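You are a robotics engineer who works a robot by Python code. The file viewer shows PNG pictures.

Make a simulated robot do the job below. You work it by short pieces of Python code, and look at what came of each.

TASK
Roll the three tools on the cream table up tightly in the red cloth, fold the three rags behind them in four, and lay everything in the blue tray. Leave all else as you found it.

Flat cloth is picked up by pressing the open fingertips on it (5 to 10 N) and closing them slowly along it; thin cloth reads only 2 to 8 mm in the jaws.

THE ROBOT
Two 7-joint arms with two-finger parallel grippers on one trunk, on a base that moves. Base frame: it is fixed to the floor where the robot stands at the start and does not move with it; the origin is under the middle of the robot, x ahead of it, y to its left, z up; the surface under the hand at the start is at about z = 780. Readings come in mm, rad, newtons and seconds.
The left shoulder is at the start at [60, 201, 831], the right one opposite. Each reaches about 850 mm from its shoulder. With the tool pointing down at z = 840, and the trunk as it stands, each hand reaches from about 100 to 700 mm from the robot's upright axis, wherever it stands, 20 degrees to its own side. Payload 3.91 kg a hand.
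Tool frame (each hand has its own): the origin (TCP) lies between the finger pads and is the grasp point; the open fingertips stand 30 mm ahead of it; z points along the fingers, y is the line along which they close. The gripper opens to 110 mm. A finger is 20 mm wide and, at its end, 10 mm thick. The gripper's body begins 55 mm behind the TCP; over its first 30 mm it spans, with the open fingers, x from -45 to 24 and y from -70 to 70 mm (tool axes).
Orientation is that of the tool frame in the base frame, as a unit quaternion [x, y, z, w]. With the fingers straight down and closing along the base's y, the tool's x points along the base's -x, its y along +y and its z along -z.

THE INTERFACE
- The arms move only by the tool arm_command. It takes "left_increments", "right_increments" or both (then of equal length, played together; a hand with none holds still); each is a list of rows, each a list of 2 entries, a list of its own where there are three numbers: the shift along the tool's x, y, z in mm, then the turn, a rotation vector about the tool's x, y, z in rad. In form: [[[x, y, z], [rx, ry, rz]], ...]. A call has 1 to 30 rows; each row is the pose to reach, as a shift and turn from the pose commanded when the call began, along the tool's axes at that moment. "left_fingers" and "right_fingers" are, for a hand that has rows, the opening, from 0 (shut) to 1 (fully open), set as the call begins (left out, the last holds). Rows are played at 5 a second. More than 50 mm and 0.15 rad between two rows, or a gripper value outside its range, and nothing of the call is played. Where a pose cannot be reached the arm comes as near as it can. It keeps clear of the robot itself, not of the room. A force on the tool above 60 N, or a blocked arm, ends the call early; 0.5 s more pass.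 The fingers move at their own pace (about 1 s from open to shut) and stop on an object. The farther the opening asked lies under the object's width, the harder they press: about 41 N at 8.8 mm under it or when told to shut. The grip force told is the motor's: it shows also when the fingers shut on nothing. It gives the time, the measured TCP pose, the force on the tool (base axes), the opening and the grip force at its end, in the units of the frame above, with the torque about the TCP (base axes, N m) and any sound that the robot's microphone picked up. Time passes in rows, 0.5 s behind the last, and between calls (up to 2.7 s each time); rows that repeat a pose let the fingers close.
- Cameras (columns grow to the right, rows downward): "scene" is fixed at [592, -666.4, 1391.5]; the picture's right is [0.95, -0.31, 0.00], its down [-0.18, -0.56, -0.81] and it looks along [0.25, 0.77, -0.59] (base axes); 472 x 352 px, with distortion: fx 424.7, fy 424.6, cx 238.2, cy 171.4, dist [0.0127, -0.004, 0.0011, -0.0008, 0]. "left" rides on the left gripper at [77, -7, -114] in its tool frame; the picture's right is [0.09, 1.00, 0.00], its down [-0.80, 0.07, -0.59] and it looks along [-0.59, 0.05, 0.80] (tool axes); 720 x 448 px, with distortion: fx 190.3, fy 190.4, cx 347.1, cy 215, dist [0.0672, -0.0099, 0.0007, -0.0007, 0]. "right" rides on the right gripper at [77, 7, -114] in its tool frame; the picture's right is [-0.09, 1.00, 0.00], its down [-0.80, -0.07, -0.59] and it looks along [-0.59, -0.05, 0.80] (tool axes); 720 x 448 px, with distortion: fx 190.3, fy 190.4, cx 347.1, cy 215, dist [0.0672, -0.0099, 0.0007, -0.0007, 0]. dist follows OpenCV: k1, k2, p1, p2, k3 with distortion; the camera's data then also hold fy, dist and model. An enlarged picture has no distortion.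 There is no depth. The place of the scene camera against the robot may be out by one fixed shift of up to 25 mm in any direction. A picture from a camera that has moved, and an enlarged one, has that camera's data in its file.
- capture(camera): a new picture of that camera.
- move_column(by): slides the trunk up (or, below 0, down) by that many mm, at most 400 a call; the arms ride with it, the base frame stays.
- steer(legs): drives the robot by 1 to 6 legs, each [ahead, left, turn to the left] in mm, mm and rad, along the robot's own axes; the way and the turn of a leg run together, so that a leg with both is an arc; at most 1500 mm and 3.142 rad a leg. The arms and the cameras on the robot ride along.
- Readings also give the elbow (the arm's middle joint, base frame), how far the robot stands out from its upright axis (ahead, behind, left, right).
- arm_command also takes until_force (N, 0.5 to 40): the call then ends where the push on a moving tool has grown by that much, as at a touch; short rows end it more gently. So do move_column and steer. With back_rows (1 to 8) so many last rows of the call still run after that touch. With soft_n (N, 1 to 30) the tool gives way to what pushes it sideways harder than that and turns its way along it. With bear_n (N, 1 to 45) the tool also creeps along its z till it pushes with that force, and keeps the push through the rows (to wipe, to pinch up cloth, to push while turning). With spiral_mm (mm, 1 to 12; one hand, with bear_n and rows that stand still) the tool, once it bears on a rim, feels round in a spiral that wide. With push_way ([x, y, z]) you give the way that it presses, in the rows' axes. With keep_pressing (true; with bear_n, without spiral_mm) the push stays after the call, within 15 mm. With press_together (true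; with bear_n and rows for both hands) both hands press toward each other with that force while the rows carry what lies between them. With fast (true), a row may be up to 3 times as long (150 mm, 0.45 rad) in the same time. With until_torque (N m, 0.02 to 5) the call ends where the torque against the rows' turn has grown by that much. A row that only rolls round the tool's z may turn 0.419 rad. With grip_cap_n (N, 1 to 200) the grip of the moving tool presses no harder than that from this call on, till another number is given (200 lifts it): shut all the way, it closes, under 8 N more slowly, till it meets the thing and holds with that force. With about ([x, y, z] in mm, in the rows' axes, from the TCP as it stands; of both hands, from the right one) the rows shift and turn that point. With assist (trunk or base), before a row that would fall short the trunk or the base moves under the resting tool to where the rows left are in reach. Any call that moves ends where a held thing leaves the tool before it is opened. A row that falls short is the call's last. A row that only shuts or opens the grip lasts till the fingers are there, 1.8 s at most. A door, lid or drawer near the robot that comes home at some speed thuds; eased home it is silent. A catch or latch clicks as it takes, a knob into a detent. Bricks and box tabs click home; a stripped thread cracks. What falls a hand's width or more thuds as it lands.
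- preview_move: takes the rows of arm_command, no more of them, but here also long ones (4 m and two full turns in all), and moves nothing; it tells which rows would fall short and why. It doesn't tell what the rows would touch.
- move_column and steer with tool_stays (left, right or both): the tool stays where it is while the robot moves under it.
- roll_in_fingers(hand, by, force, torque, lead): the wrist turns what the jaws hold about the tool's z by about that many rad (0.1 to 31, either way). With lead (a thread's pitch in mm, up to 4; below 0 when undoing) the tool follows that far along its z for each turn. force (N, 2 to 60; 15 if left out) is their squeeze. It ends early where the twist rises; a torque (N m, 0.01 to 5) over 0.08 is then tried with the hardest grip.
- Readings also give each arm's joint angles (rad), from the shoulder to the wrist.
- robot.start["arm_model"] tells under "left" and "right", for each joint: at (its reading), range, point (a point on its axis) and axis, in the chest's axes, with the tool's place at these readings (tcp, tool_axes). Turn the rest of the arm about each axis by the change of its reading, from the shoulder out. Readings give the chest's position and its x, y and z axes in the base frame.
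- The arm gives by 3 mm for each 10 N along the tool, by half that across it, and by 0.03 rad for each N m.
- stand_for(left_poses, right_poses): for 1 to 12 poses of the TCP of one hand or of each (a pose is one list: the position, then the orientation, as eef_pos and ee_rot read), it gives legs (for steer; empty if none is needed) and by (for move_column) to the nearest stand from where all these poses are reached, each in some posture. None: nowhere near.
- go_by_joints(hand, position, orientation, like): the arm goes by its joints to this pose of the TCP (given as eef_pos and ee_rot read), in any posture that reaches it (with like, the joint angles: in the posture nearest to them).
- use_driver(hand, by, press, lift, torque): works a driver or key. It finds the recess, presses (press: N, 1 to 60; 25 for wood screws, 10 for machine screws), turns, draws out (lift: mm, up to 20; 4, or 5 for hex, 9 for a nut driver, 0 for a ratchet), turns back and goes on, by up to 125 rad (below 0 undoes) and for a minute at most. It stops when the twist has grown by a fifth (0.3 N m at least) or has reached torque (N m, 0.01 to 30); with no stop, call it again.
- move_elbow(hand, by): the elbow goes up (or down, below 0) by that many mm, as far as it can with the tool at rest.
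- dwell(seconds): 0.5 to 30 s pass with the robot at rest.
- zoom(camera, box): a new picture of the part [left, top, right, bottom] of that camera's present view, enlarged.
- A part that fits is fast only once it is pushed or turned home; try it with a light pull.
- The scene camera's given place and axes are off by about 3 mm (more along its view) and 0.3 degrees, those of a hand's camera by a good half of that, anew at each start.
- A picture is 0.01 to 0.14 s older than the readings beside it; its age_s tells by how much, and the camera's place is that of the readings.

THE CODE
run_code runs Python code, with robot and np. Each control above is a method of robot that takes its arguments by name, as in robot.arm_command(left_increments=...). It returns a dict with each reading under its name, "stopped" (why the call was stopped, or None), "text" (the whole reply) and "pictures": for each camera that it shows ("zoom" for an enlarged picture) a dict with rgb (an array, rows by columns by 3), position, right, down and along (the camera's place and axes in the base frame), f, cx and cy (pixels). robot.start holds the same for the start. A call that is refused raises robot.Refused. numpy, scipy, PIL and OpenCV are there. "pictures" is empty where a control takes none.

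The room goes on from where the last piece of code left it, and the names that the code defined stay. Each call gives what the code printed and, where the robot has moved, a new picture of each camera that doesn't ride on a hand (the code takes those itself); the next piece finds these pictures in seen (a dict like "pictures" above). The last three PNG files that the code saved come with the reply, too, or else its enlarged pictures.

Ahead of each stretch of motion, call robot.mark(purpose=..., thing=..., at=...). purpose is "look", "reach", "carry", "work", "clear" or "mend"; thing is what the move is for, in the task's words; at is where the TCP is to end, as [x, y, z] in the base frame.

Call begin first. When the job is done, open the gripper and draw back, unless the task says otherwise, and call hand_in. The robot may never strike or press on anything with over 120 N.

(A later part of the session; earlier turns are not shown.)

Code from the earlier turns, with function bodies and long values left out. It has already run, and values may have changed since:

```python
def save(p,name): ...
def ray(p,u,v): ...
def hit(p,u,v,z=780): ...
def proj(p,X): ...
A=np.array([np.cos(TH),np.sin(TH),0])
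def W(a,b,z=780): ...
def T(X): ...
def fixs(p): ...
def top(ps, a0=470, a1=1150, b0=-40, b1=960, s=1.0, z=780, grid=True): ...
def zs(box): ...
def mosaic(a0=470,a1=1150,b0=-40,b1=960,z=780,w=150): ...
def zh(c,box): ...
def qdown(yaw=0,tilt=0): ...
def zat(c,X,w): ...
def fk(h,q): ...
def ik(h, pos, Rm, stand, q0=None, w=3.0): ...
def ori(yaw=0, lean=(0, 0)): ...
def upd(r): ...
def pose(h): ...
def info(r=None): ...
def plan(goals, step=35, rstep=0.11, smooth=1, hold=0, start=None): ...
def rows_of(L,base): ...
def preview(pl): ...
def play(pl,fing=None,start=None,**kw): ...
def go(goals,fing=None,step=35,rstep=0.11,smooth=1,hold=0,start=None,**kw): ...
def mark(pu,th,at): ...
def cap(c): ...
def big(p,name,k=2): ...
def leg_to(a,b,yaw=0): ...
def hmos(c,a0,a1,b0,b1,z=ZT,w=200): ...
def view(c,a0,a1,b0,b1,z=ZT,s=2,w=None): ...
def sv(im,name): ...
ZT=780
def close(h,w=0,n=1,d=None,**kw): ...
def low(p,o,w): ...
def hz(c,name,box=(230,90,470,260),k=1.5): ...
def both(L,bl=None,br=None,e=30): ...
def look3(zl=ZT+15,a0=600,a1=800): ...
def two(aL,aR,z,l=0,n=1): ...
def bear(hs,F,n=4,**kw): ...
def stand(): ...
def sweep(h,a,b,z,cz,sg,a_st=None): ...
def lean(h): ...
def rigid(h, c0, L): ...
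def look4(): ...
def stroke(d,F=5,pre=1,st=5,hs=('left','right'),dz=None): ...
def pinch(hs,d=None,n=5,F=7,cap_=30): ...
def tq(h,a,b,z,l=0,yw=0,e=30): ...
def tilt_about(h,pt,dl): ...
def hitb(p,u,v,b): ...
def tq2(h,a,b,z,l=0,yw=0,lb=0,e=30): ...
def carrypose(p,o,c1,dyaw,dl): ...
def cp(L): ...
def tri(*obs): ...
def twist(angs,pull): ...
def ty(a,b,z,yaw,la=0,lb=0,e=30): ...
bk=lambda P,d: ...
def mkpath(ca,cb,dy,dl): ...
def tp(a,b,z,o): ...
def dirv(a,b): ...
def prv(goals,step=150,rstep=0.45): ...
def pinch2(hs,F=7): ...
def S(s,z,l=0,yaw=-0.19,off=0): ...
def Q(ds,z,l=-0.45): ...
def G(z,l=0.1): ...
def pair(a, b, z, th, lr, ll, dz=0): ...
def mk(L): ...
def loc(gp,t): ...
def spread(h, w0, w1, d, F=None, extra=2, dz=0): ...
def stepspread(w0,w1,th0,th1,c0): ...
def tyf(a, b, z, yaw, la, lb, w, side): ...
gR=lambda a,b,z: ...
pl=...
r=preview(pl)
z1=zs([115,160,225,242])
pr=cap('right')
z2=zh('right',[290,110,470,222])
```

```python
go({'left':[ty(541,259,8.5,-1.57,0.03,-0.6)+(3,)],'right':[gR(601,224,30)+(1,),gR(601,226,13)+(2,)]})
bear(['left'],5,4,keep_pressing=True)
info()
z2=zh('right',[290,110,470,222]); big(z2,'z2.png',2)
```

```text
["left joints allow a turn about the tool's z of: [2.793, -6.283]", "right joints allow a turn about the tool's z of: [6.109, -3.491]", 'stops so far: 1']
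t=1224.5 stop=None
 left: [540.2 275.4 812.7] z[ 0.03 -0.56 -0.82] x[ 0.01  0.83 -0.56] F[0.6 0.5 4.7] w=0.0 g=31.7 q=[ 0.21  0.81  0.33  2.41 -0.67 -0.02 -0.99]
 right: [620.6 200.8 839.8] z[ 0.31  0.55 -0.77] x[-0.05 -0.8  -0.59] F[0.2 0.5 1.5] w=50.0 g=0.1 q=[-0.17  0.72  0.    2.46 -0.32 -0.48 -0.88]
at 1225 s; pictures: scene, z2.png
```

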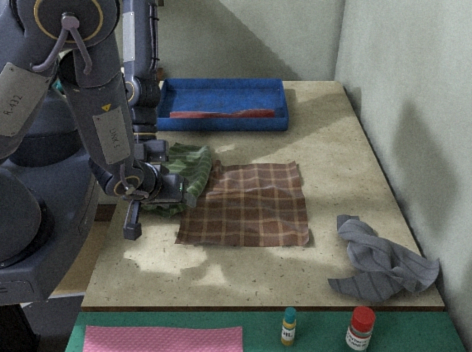

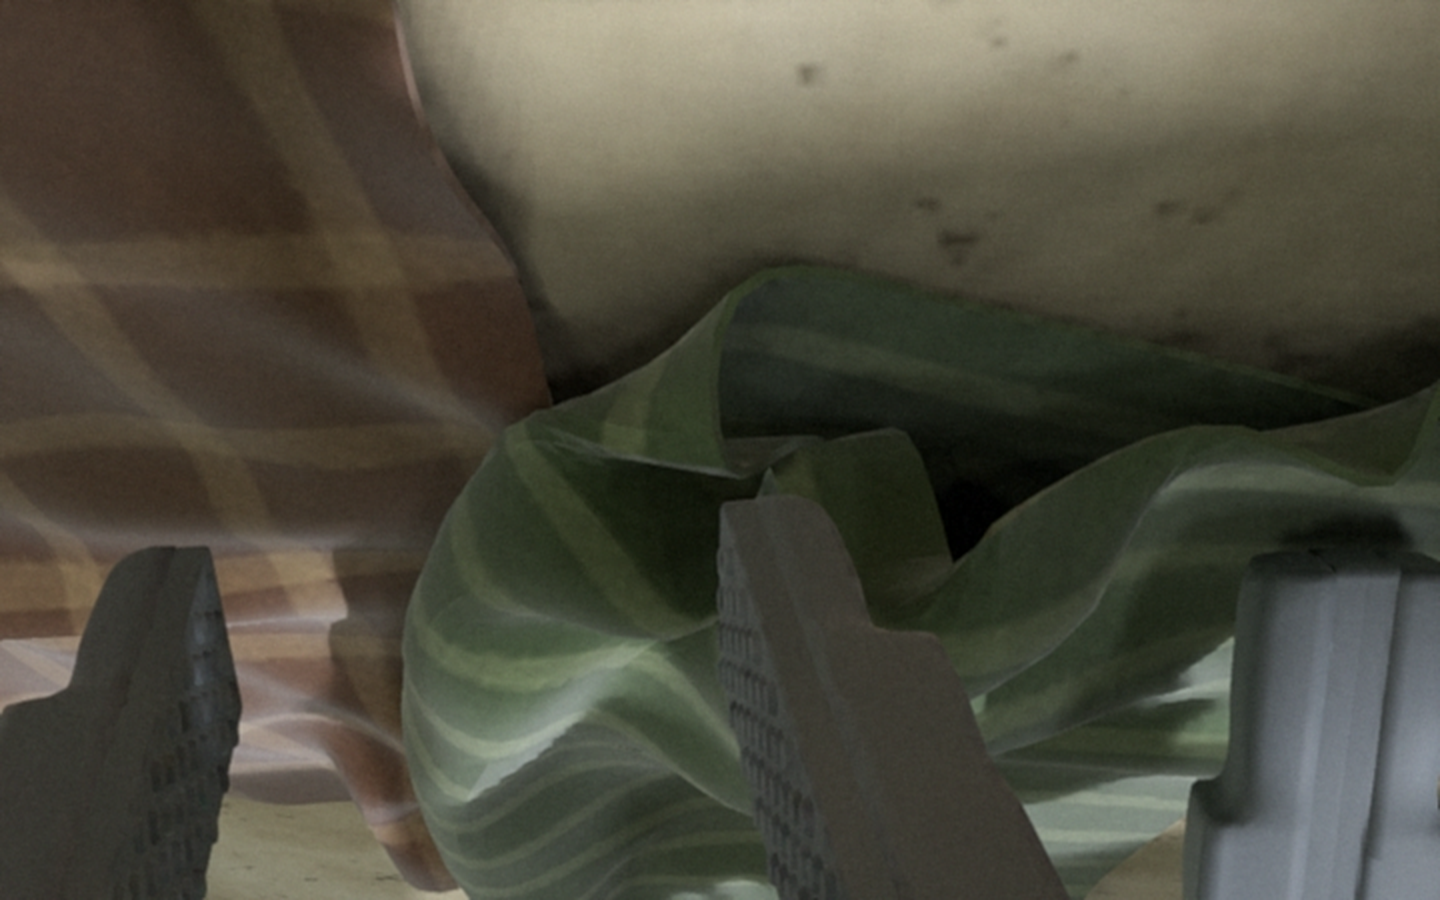

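```python
print(T(gR(601,226,13)[0]),T(gR(601,224,30)[0]),T(gR(600,222,52)[0]),T(pose('right')[0]))
pl=plan({'right':[gR(601,226,13)+(2,),gR(645,215,12)+(4,)]})
r=preview(pl); print(r['text'][:600])
```

```text
[620.39146973 202.8239938  822.77992005] [620.39146973 200.8239938  839.77992005] [619.39146973 198.8239938  861.77992005] [620.63876865 200.75808539 839.8       ]
preview: every row is in reach
every row is in reach
at 1225 s; pictures: scene
```

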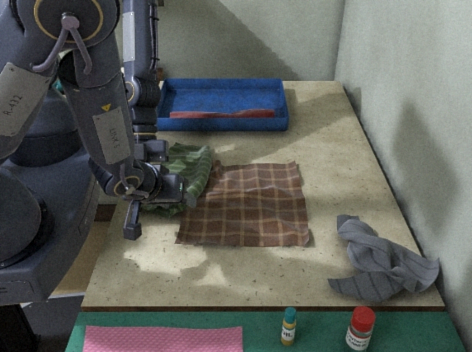

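```python
mark('mend','green rag',W(660,192,ZT+42))
pl=plan({'right':[gR(601,227,13)+(2,),gR(640,216,12)+(5,)]},smooth=0)
play(pl)
info()
z2=zh('right',[290,110,470,222]); big(z2,'z2.png',2)
pr=cap('right'); big(pr,'r.png',2)
```

```text
["right joints allow a turn about the tool's z of: [6.283, -3.665]", 'stops so far: 1']
t=1226.3 stop=None
 left: [540.1 275.  812.6] z[ 0.03 -0.56 -0.82] x[ 0.01  0.83 -0.56] F[-0.1  0.9  5.6] w=0.0 g=31.8 q=[ 0.21  0.81  0.33  2.41 -0.67 -0.02 -0.99]
 right: [659.7 192.6 821.6] z[ 0.31  0.55 -0.77] x[-0.05 -0.8  -0.59] F[0.1 0.8 1.3] w=50.0 g=0.0 q=[-0.05  0.77  0.03  2.34 -0.45 -0.41 -0.86]
at 1226 s; pictures: scene, z2.png, r.png
```

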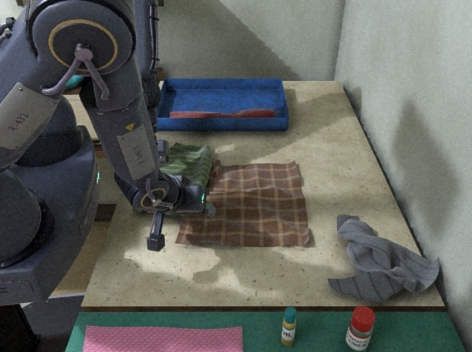

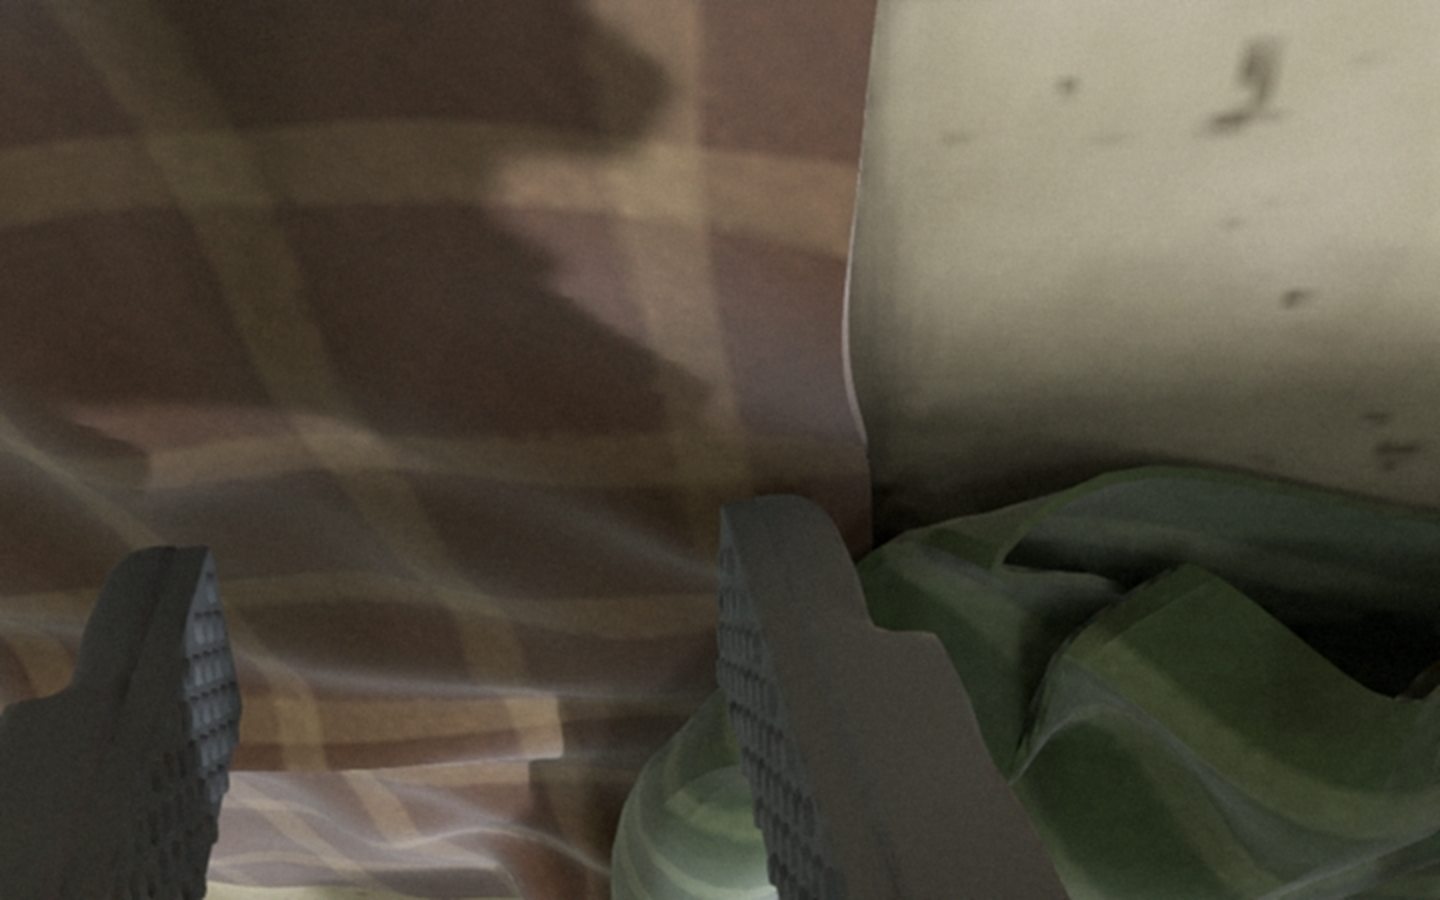

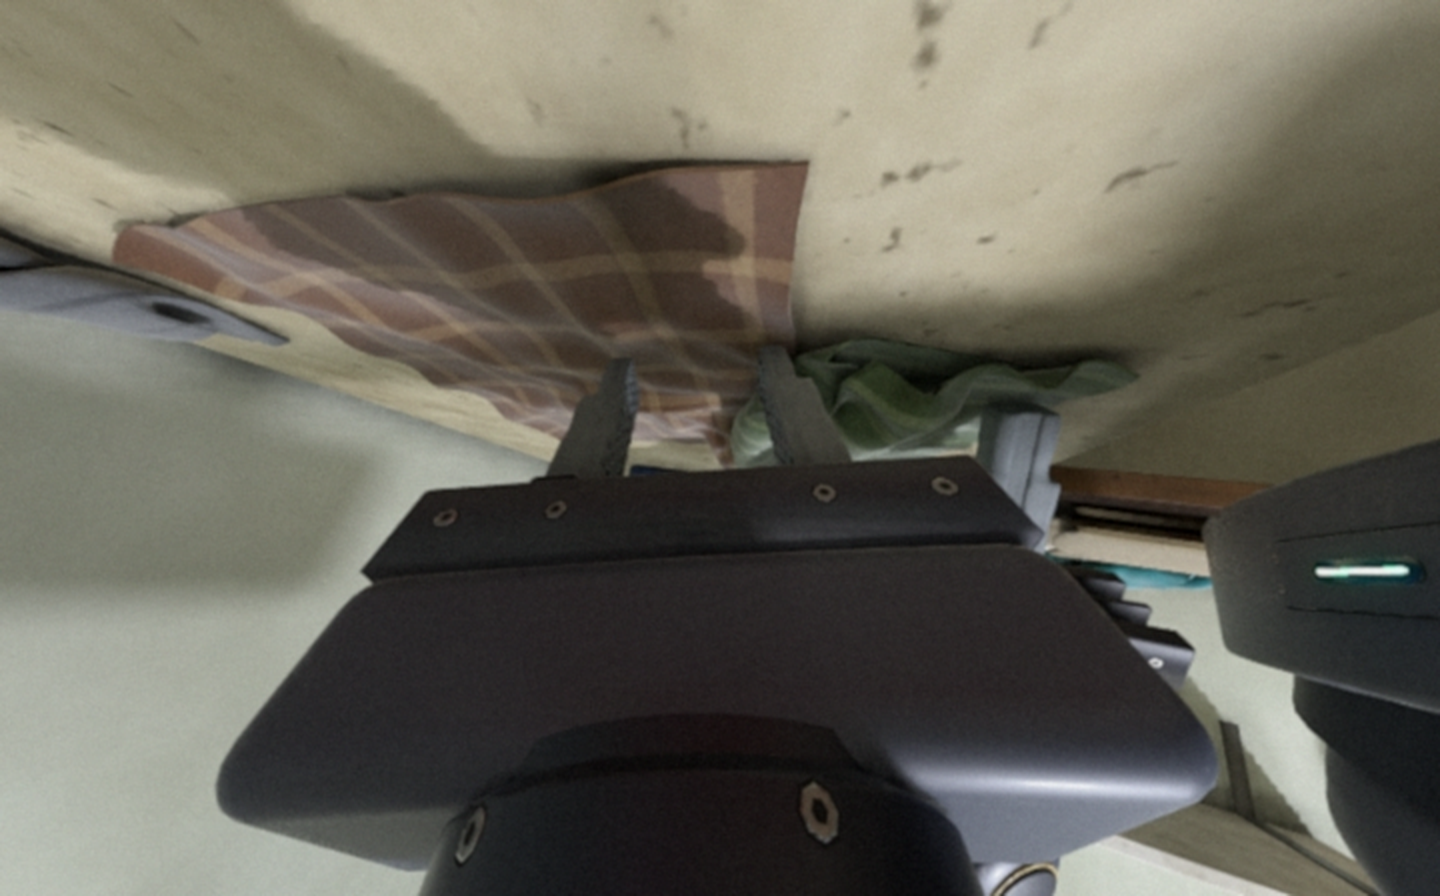

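```python
go({'right':[gR(640,205,40)+(2,),gR(612,195,62)+(2,)]})
info()
z2=zh('right',[300,130,480,242]); big(z2,'z2.png',2)
z1=zs([125,175,205,235]); big(z1,'z1.png',2)
```

```text
["right joints allow a turn about the tool's z of: [6.109, -3.665]", 'stops so far: 1']
t=1228.0 stop=None
 left: [540.1 274.8 812.6] z[ 0.03 -0.56 -0.82] x[ 0.01  0.83 -0.56] F[0.3 0.9 5.7] w=0.0 g=31.8 q=[ 0.21  0.81  0.33  2.41 -0.67 -0.02 -0.99]
 right: [631.  172.6 872.1] z[ 0.31  0.55 -0.77] x[-0.05 -0.8  -0.59] F[0.1 0.6 1.3] w=50.0 g=0.1 q=[-0.    0.53  0.1   2.47 -0.48 -0.3  -0.8 ]
at 1228 s; pictures: scene, z2.png, z1.png
```

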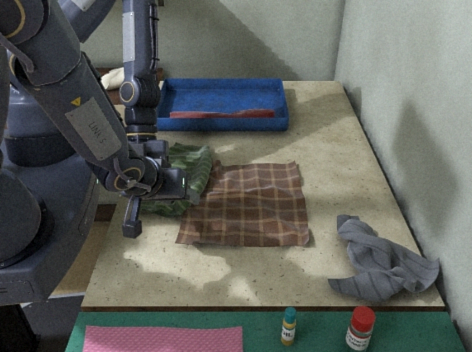

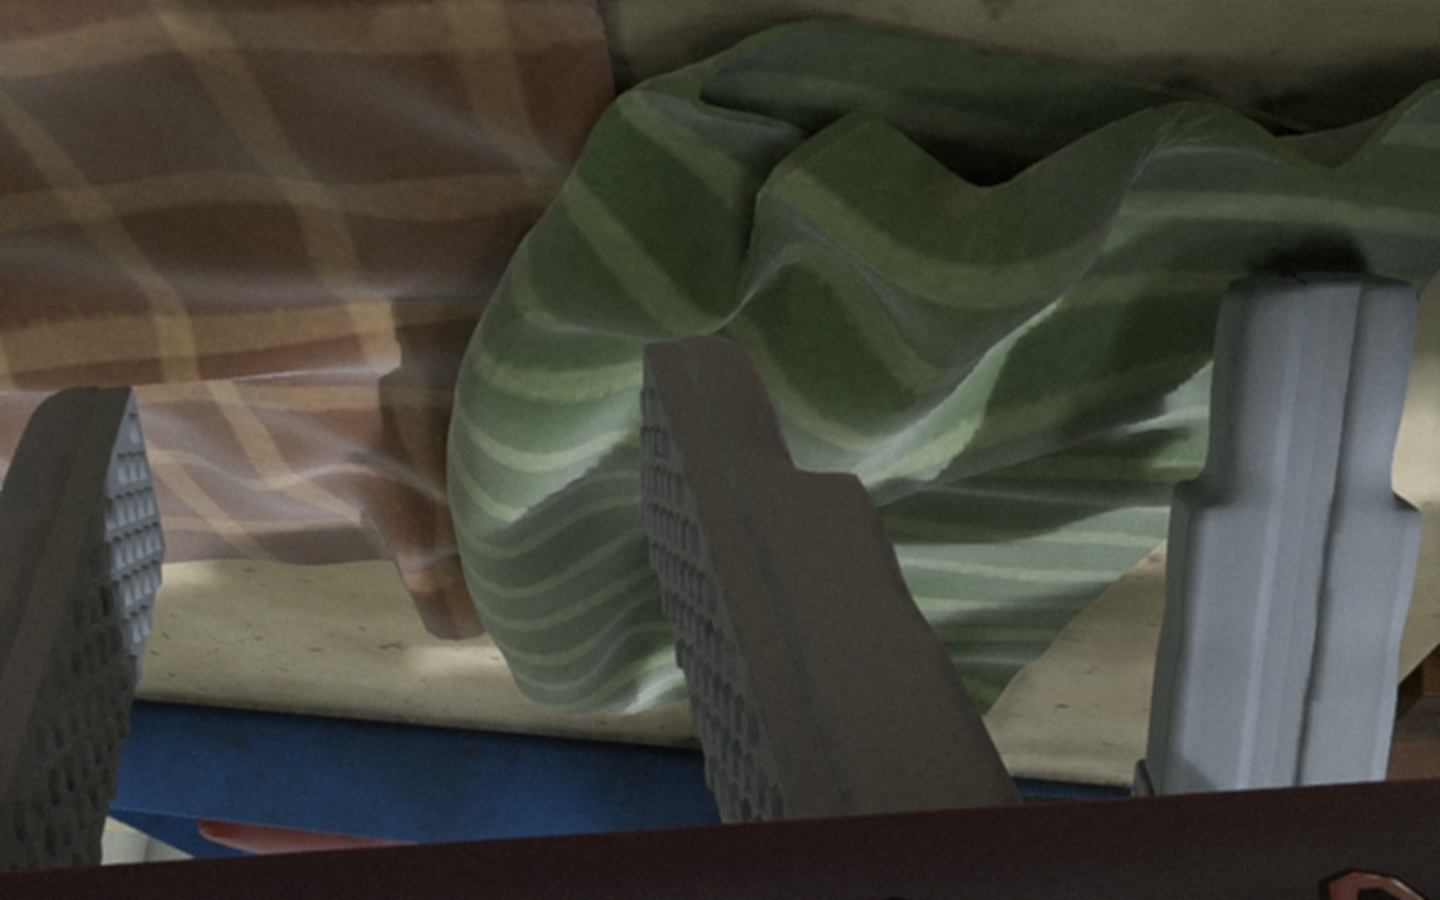

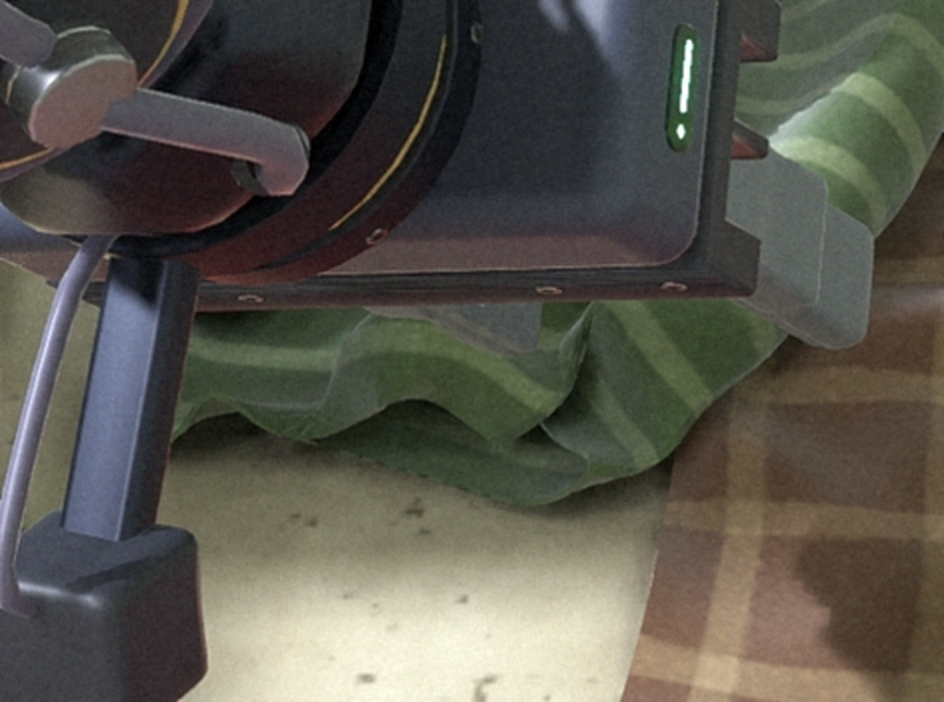

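```python
mark('reach','green rag',W(578,235,ZT+35))
pl=plan({'left':[ty(542,264,45,-1.5,0.03,-0.55)+(2,),ty(565,270,75,-0.9,0.05,-0.25),ty(578,236,52,-0.2,0.05,0.0)],
         'right':[ty(690,160,90,1.5,0.3,0.5)+(2,),ty(820,150,100,1.57,0.15,0.2),ty(872,152,70,1.57,0.08,0.0)]},step=40,rstep=0.13)
r=preview(pl); print(r['text'][:400])
if 'every row' in r['text']:
    play(pl,fing={'left':50,'right':46})
info()
z1=zs([110,120,240,225]); big(z1,'z1.png',2)
sv(view('left',470,760,150,560,z=ZT+8,s=2.2),'lt.png')
pr=cap('right'); big(pr,'r.png',2)
```

```text
preview: every row is in reach
every row is in reach
["left joints allow a turn about the tool's z of: [4.363, -3.491]", "right joints allow a turn about the tool's z of: [4.712, -2.269]", 'stops so far: 1']
t=1233.1 stop=None
 left: [576.7 234.8 860.5] z[ 0.05  0.   -1.  ] x[-0.98  0.2  -0.05] F[ 0.   0.2 -0.2] w=50.2 g=0.1 q=[-0.99  0.75 -0.33  2.15 -0.16  0.46  0.55]
 right: [870.4 153.9 879.9] z[ 0.07 -0.01 -1.  ] x[ 0.   -1.    0.01] F[ 0.2 -0.5  0.2] w=47.2 g=0.0 q=[-0.04  0.95  0.26  1.29 -0.69  1.04 -0.88]
at 1233 s; pictures: scene, z1.png, lt.png, r.png
```

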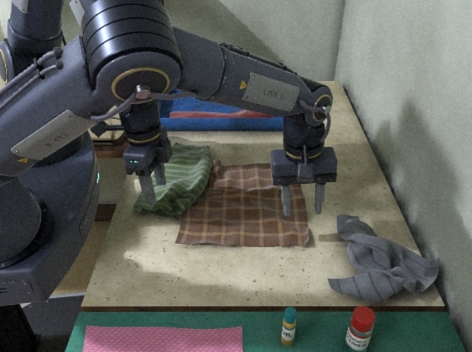

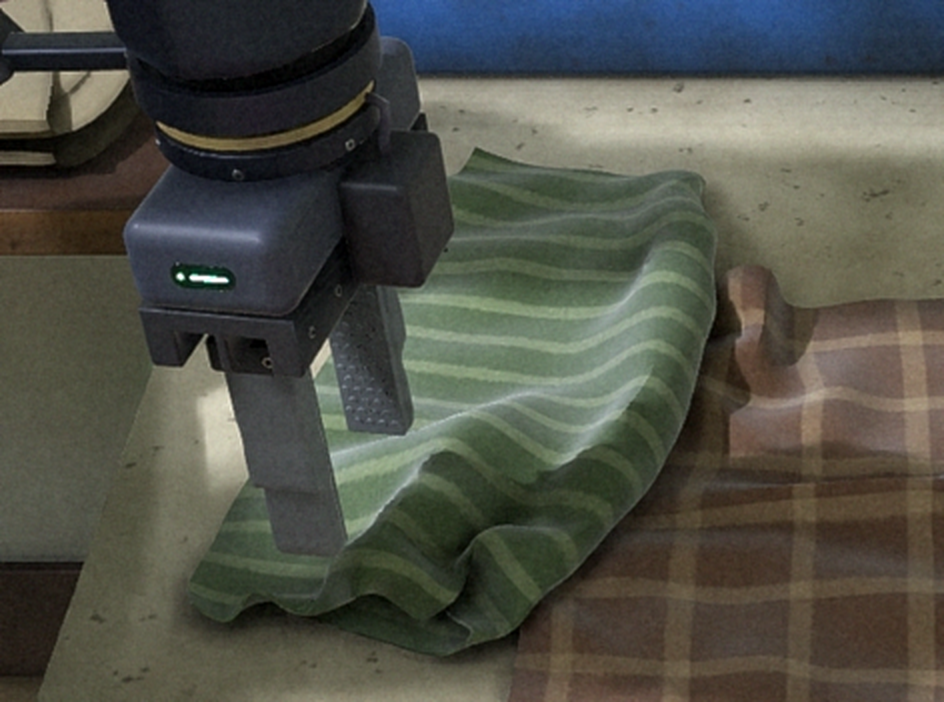

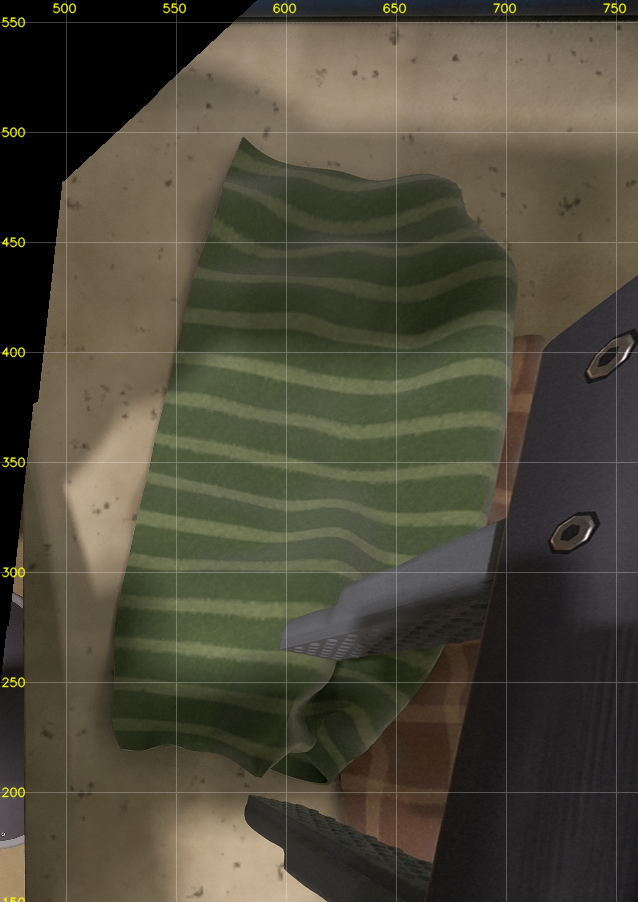

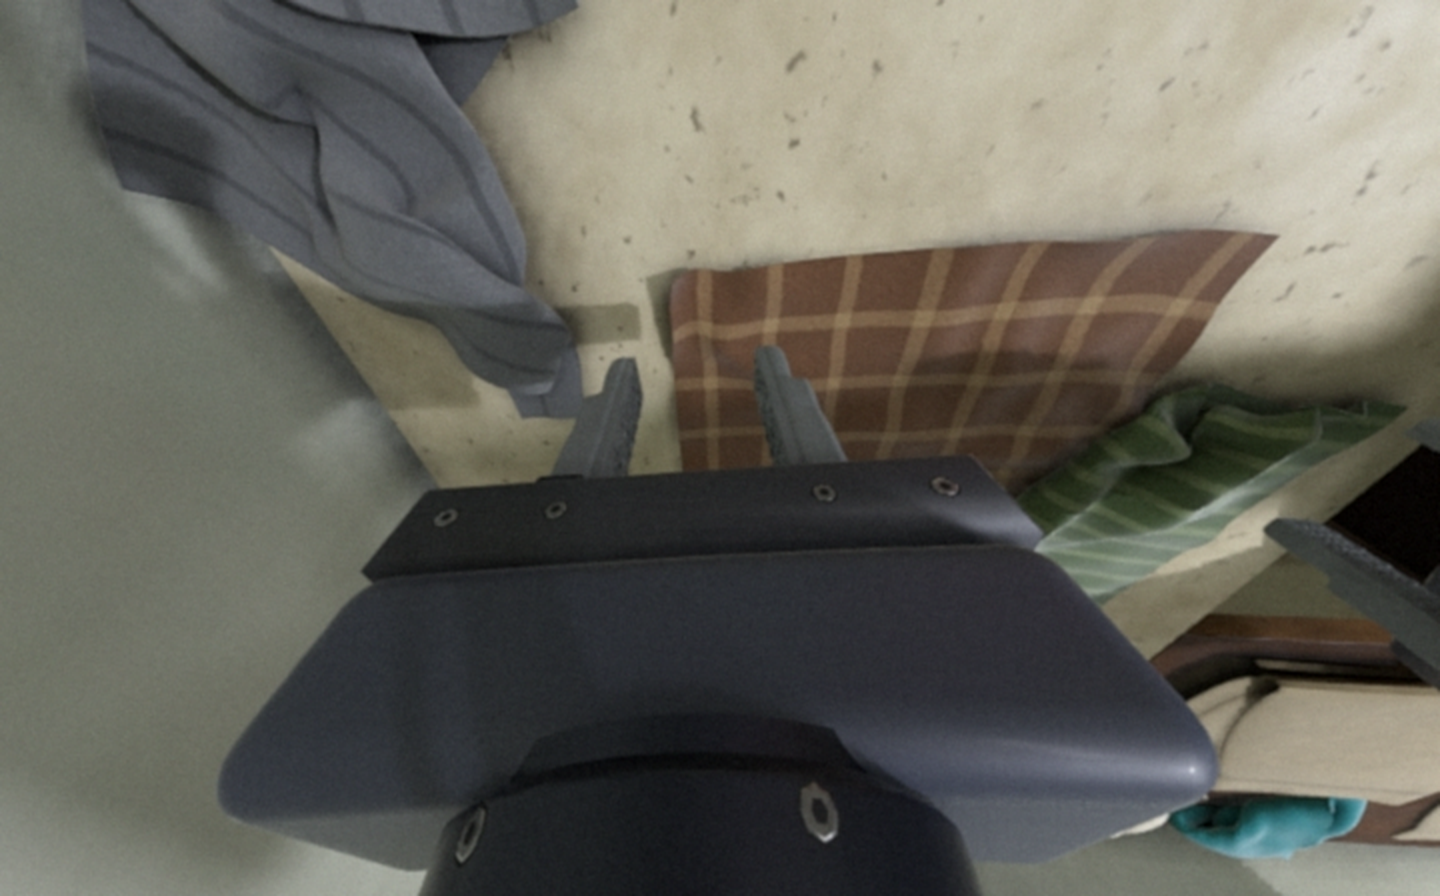

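```python
mark('reach','green rag',W(571,237,ZT+32))
go({'left':[ty(571,237,25,-0.2,0.02,0)+(2,),ty(571,237,5,-0.2,0.02,0)+(2,)]})
pinch2(['left'])
info()
pl_=cap('left'); big(pl_,'l.png',2)
z1=zs([110,120,240,225]); big(z1,'z1.png',2)
```

```text
["left joints allow a turn about the tool's z of: [4.538, -3.665]", 'stops so far: 1']
t=1240.2 stop=None
 left: [570.8 236.9 812.1] z[ 0.02  0.   -1.  ] x[-0.98  0.2  -0.02] F[0.1 1.1 7.3] w=10.5 g=24.1 q=[-0.92  0.89 -0.29  2.15 -0.15  0.34  0.52]
 right: [869.8 153.2 879.6] z[ 0.08 -0.   -1.  ] x[ 0.   -1.    0.01] F[ 0.2 -0.5  0. ] w=46.2 g=0.1 q=[-0.04  0.94  0.26  1.3  -0.7   1.03 -0.87]
at 1240 s; pictures: scene, l.png, z1.png
```

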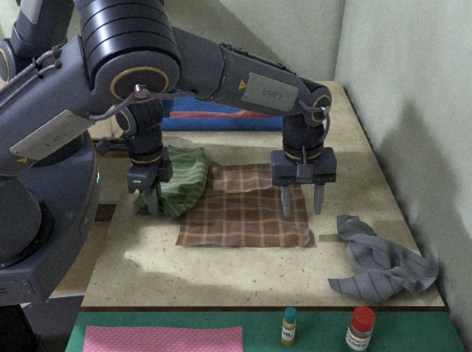

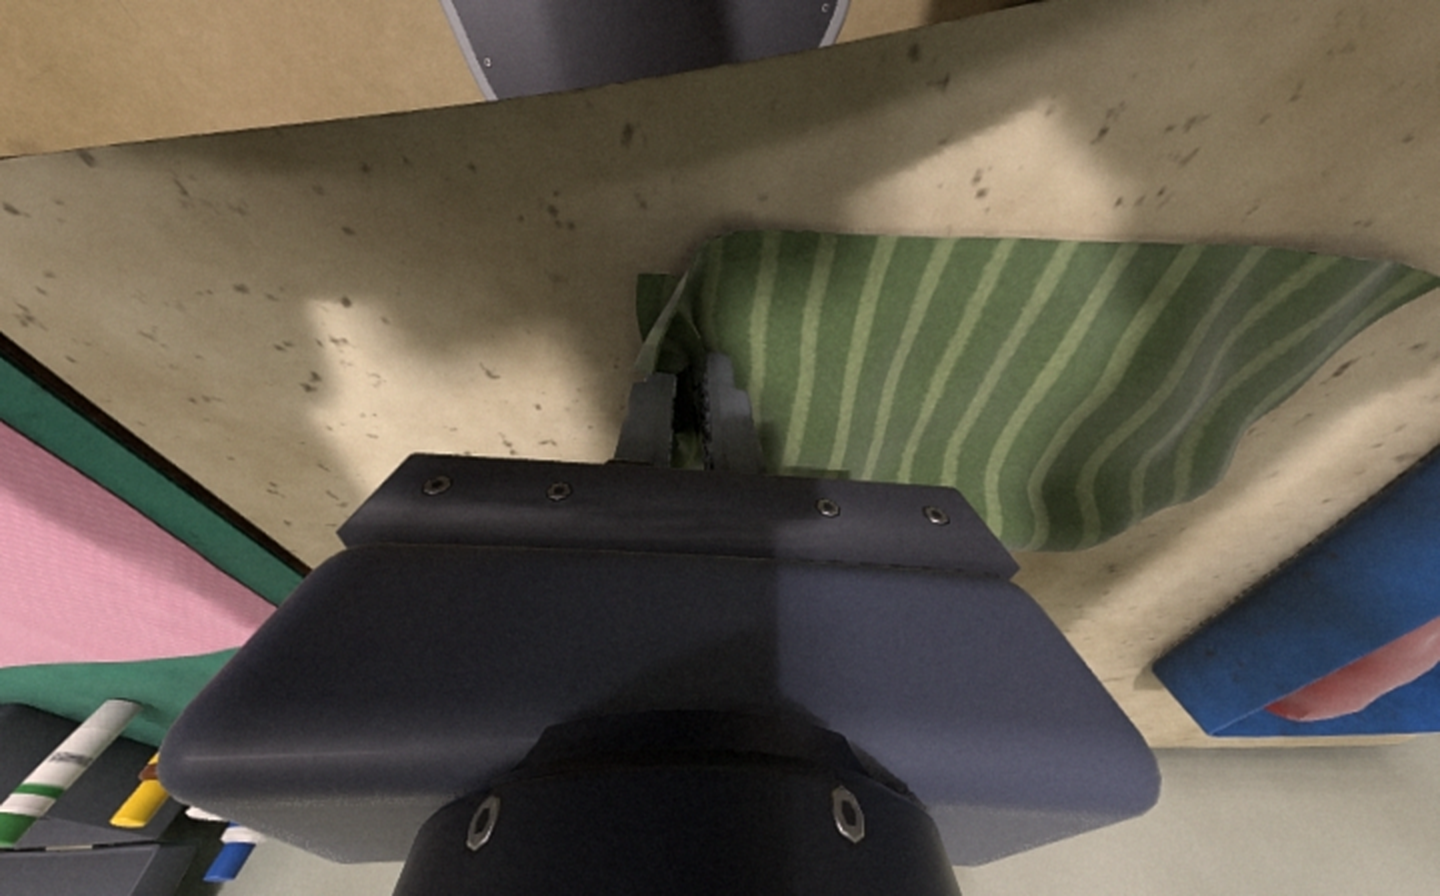

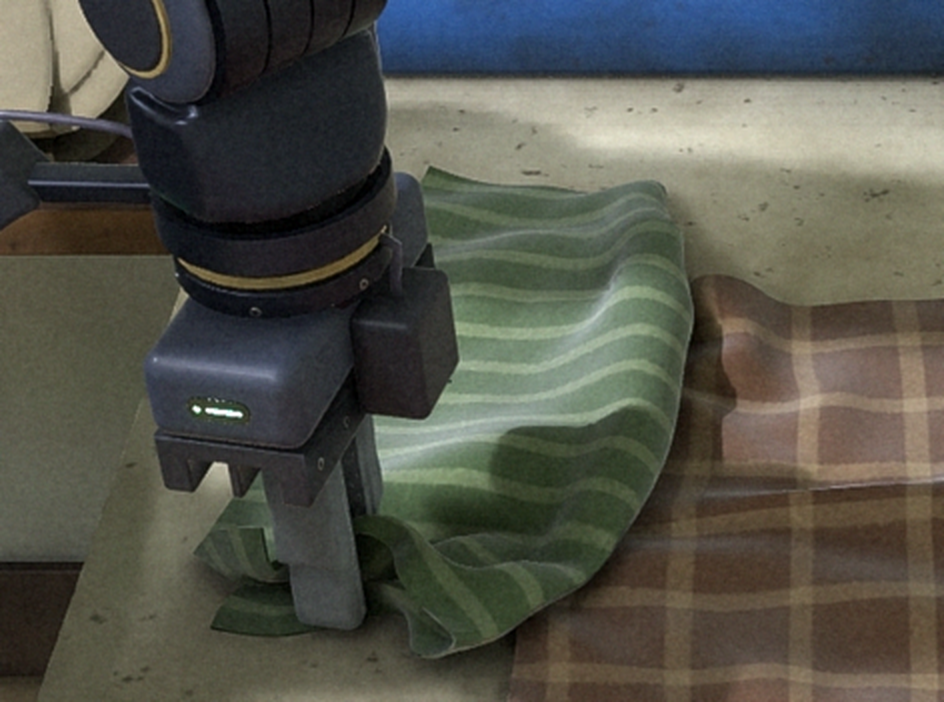

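```python
mark('work','green rag',W(592,350,ZT+135))
pl=plan({'left':[ty(572,243,28,-0.2,0.03,-0.05)+(2,),ty(580,285,78,-0.18,0.03,-0.2),ty(591,350,108,-0.16,0.03,-0.4)]},step=25)
r=preview(pl); print(r['text'][:400])
if 'every row' in r['text']:
    play(pl)
info()
pl_=cap('left'); big(pl_,'l.png',2)
z1=zs([110,105,240,210]); big(z1,'z1.png',2)
z2=zh('right',[470,130,720,286]); big(z2,'z2.png',2)
```

```text
preview: every row is in reach
every row is in reach
["left joints allow a turn about the tool's z of: [3.84, -4.363]", 'stops so far: 1']
t=1242.8 stop=None
 left: [589.2 362.8 913.6] z[ 0.03 -0.39 -0.92] x[-0.99  0.14 -0.1 ] F[-0.  -0.3 -0.2] w=10.5 g=24.0 q=[-0.07  0.31  0.    2.25  0.09  0.59 -0.28]
 right: [869.8 153.7 879.6] z[ 0.08 -0.01 -1.  ] x[ 0.   -1.    0.01] F[ 0.  -0.4  0.3] w=46.2 g=0.0 q=[-0.04  0.94  0.26  1.3  -0.7   1.03 -0.87]
at 1243 s; pictures: scene, l.png, z1.png, z2.png
```

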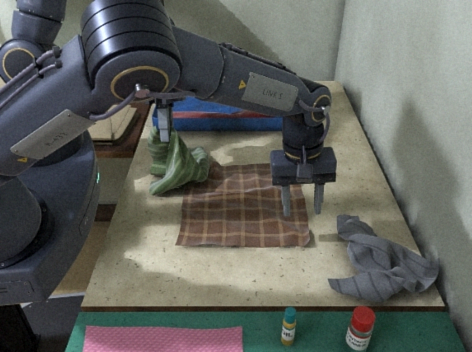

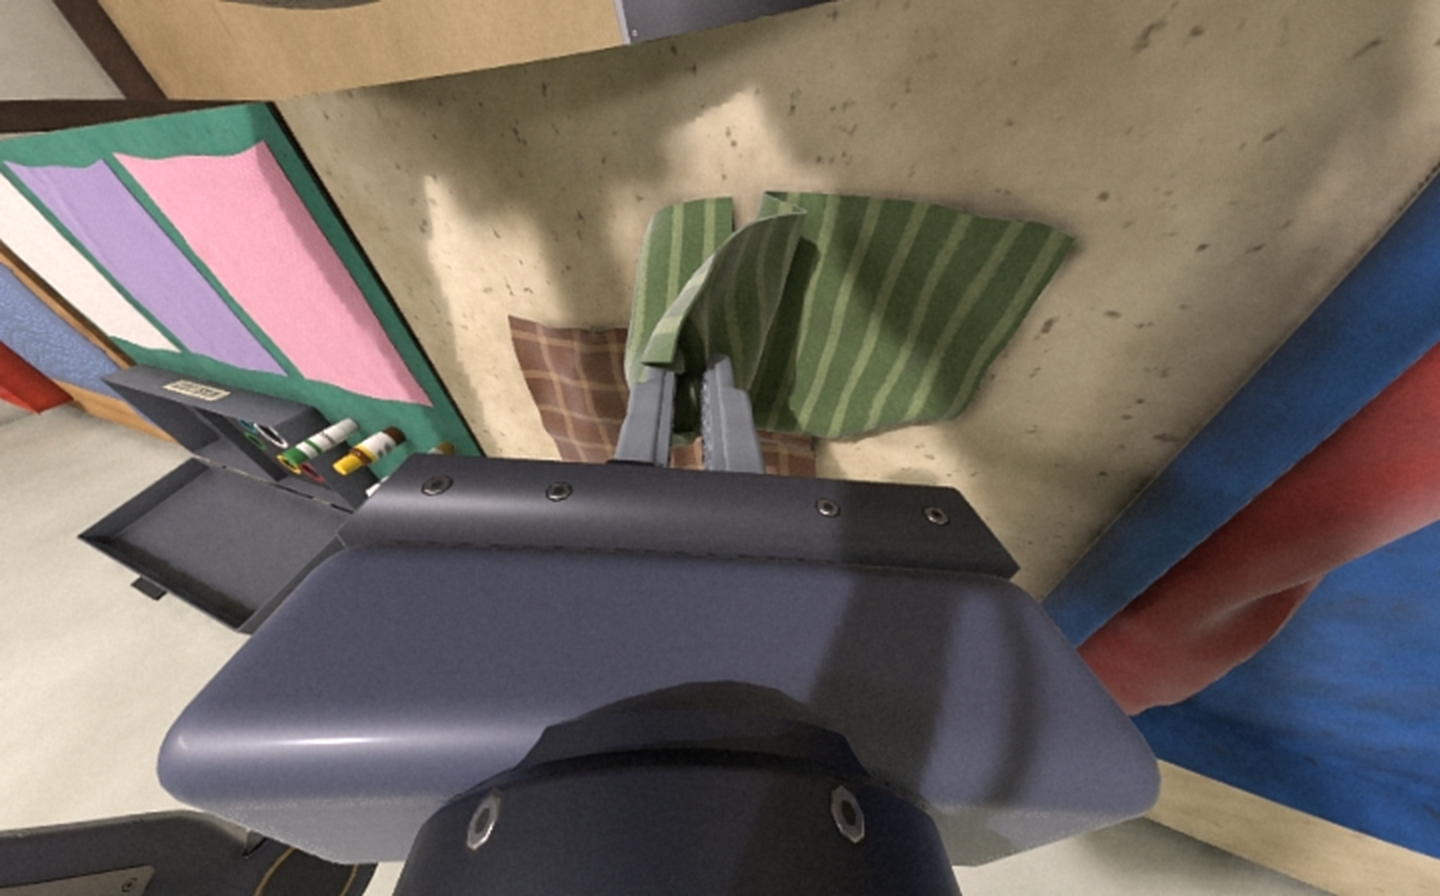

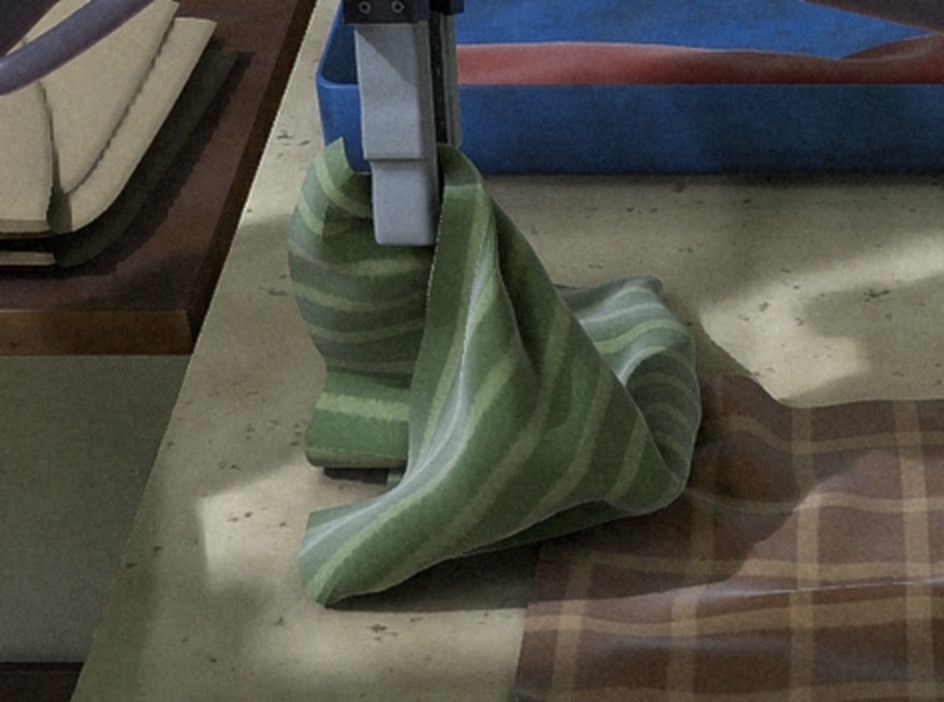

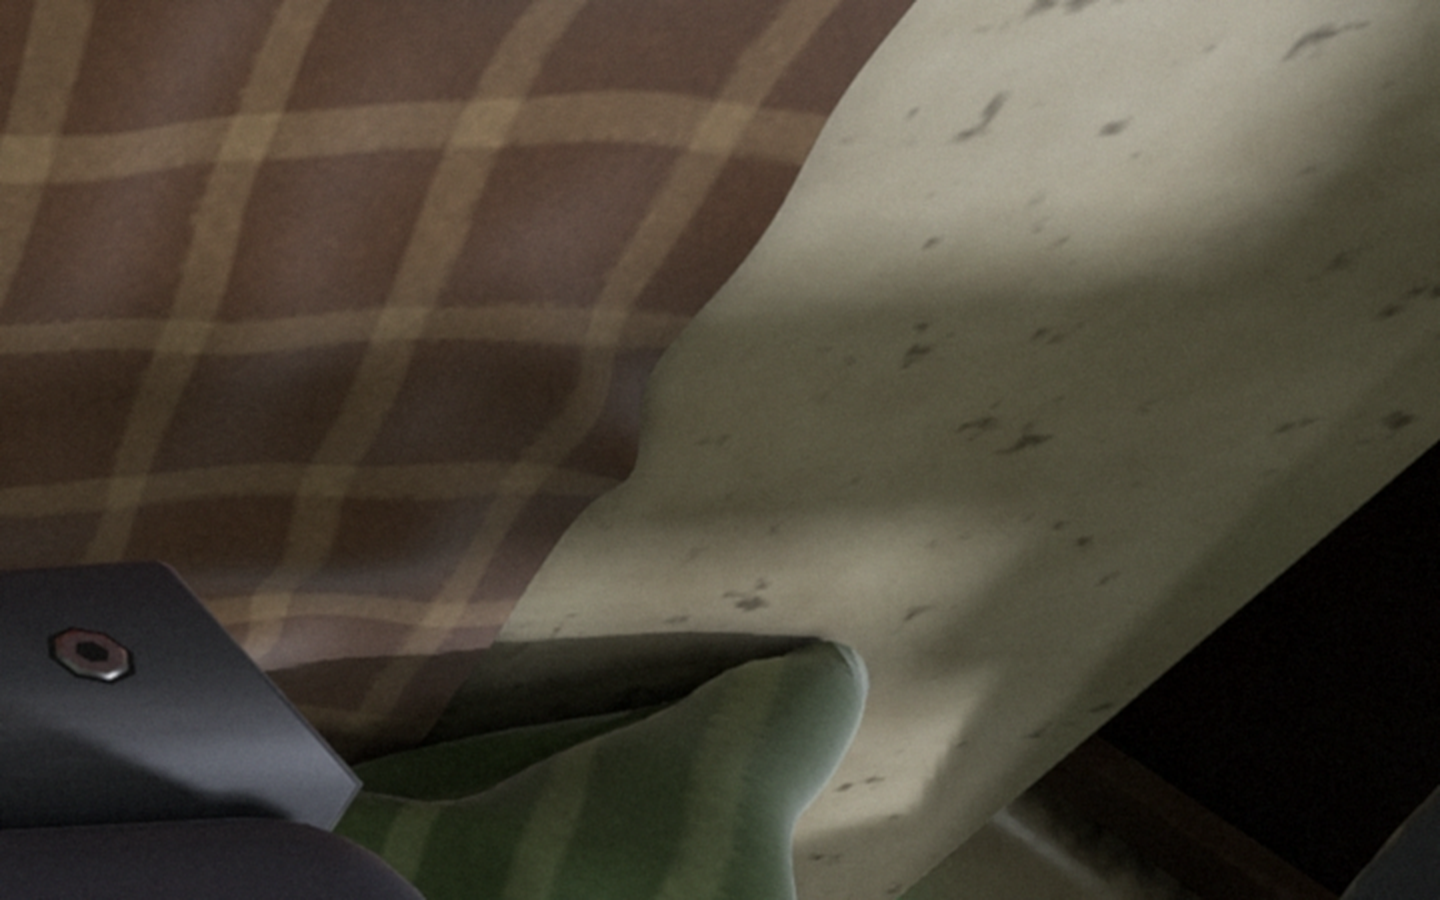

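```python
mark('mend','green rag',W(640,195,ZT+100))
pl=plan({'left':[ty(600,290,100,-0.18,0.03,-0.2),ty(620,225,80,-0.2,0.0,0.05),ty(645,200,55,-0.22,-0.05,0.25)]},step=25)
r=preview(pl); print(r['text'][:400])
if 'every row' in r['text']:
    play(pl)
info()
pl_=cap('left'); big(pl_,'l.png',2)
z1=zs([110,125,240,230]); big(z1,'z1.png',2)
sv(view('left',470,760,130,540,z=ZT+5,s=2.2),'lt.png')
```

```text
preview: every row is in reach
every row is in reach
["left joints allow a turn about the tool's z of: [4.189, -3.316]", 'stops so far: 1']
t=1246.2 stop=None
 left: [646.7 192.1 863.7] z[-0.05  0.25 -0.97] x[-0.97  0.2   0.1 ] F[ 0.1 -0.1  0. ] w=10.5 g=23.4 q=[-0.92  0.99 -0.22  1.66 -0.29  0.96  0.64]
 right: [869.9 152.9 879.5] z[ 0.08 -0.   -1.  ] x[ 0.   -1.    0.01] F[-0.  -0.3  0.3] w=46.2 g=0.0 q=[-0.04  0.94  0.26  1.3  -0.7   1.03 -0.87]
at 1246 s; pictures: scene, l.png, z1.png, lt.png
```

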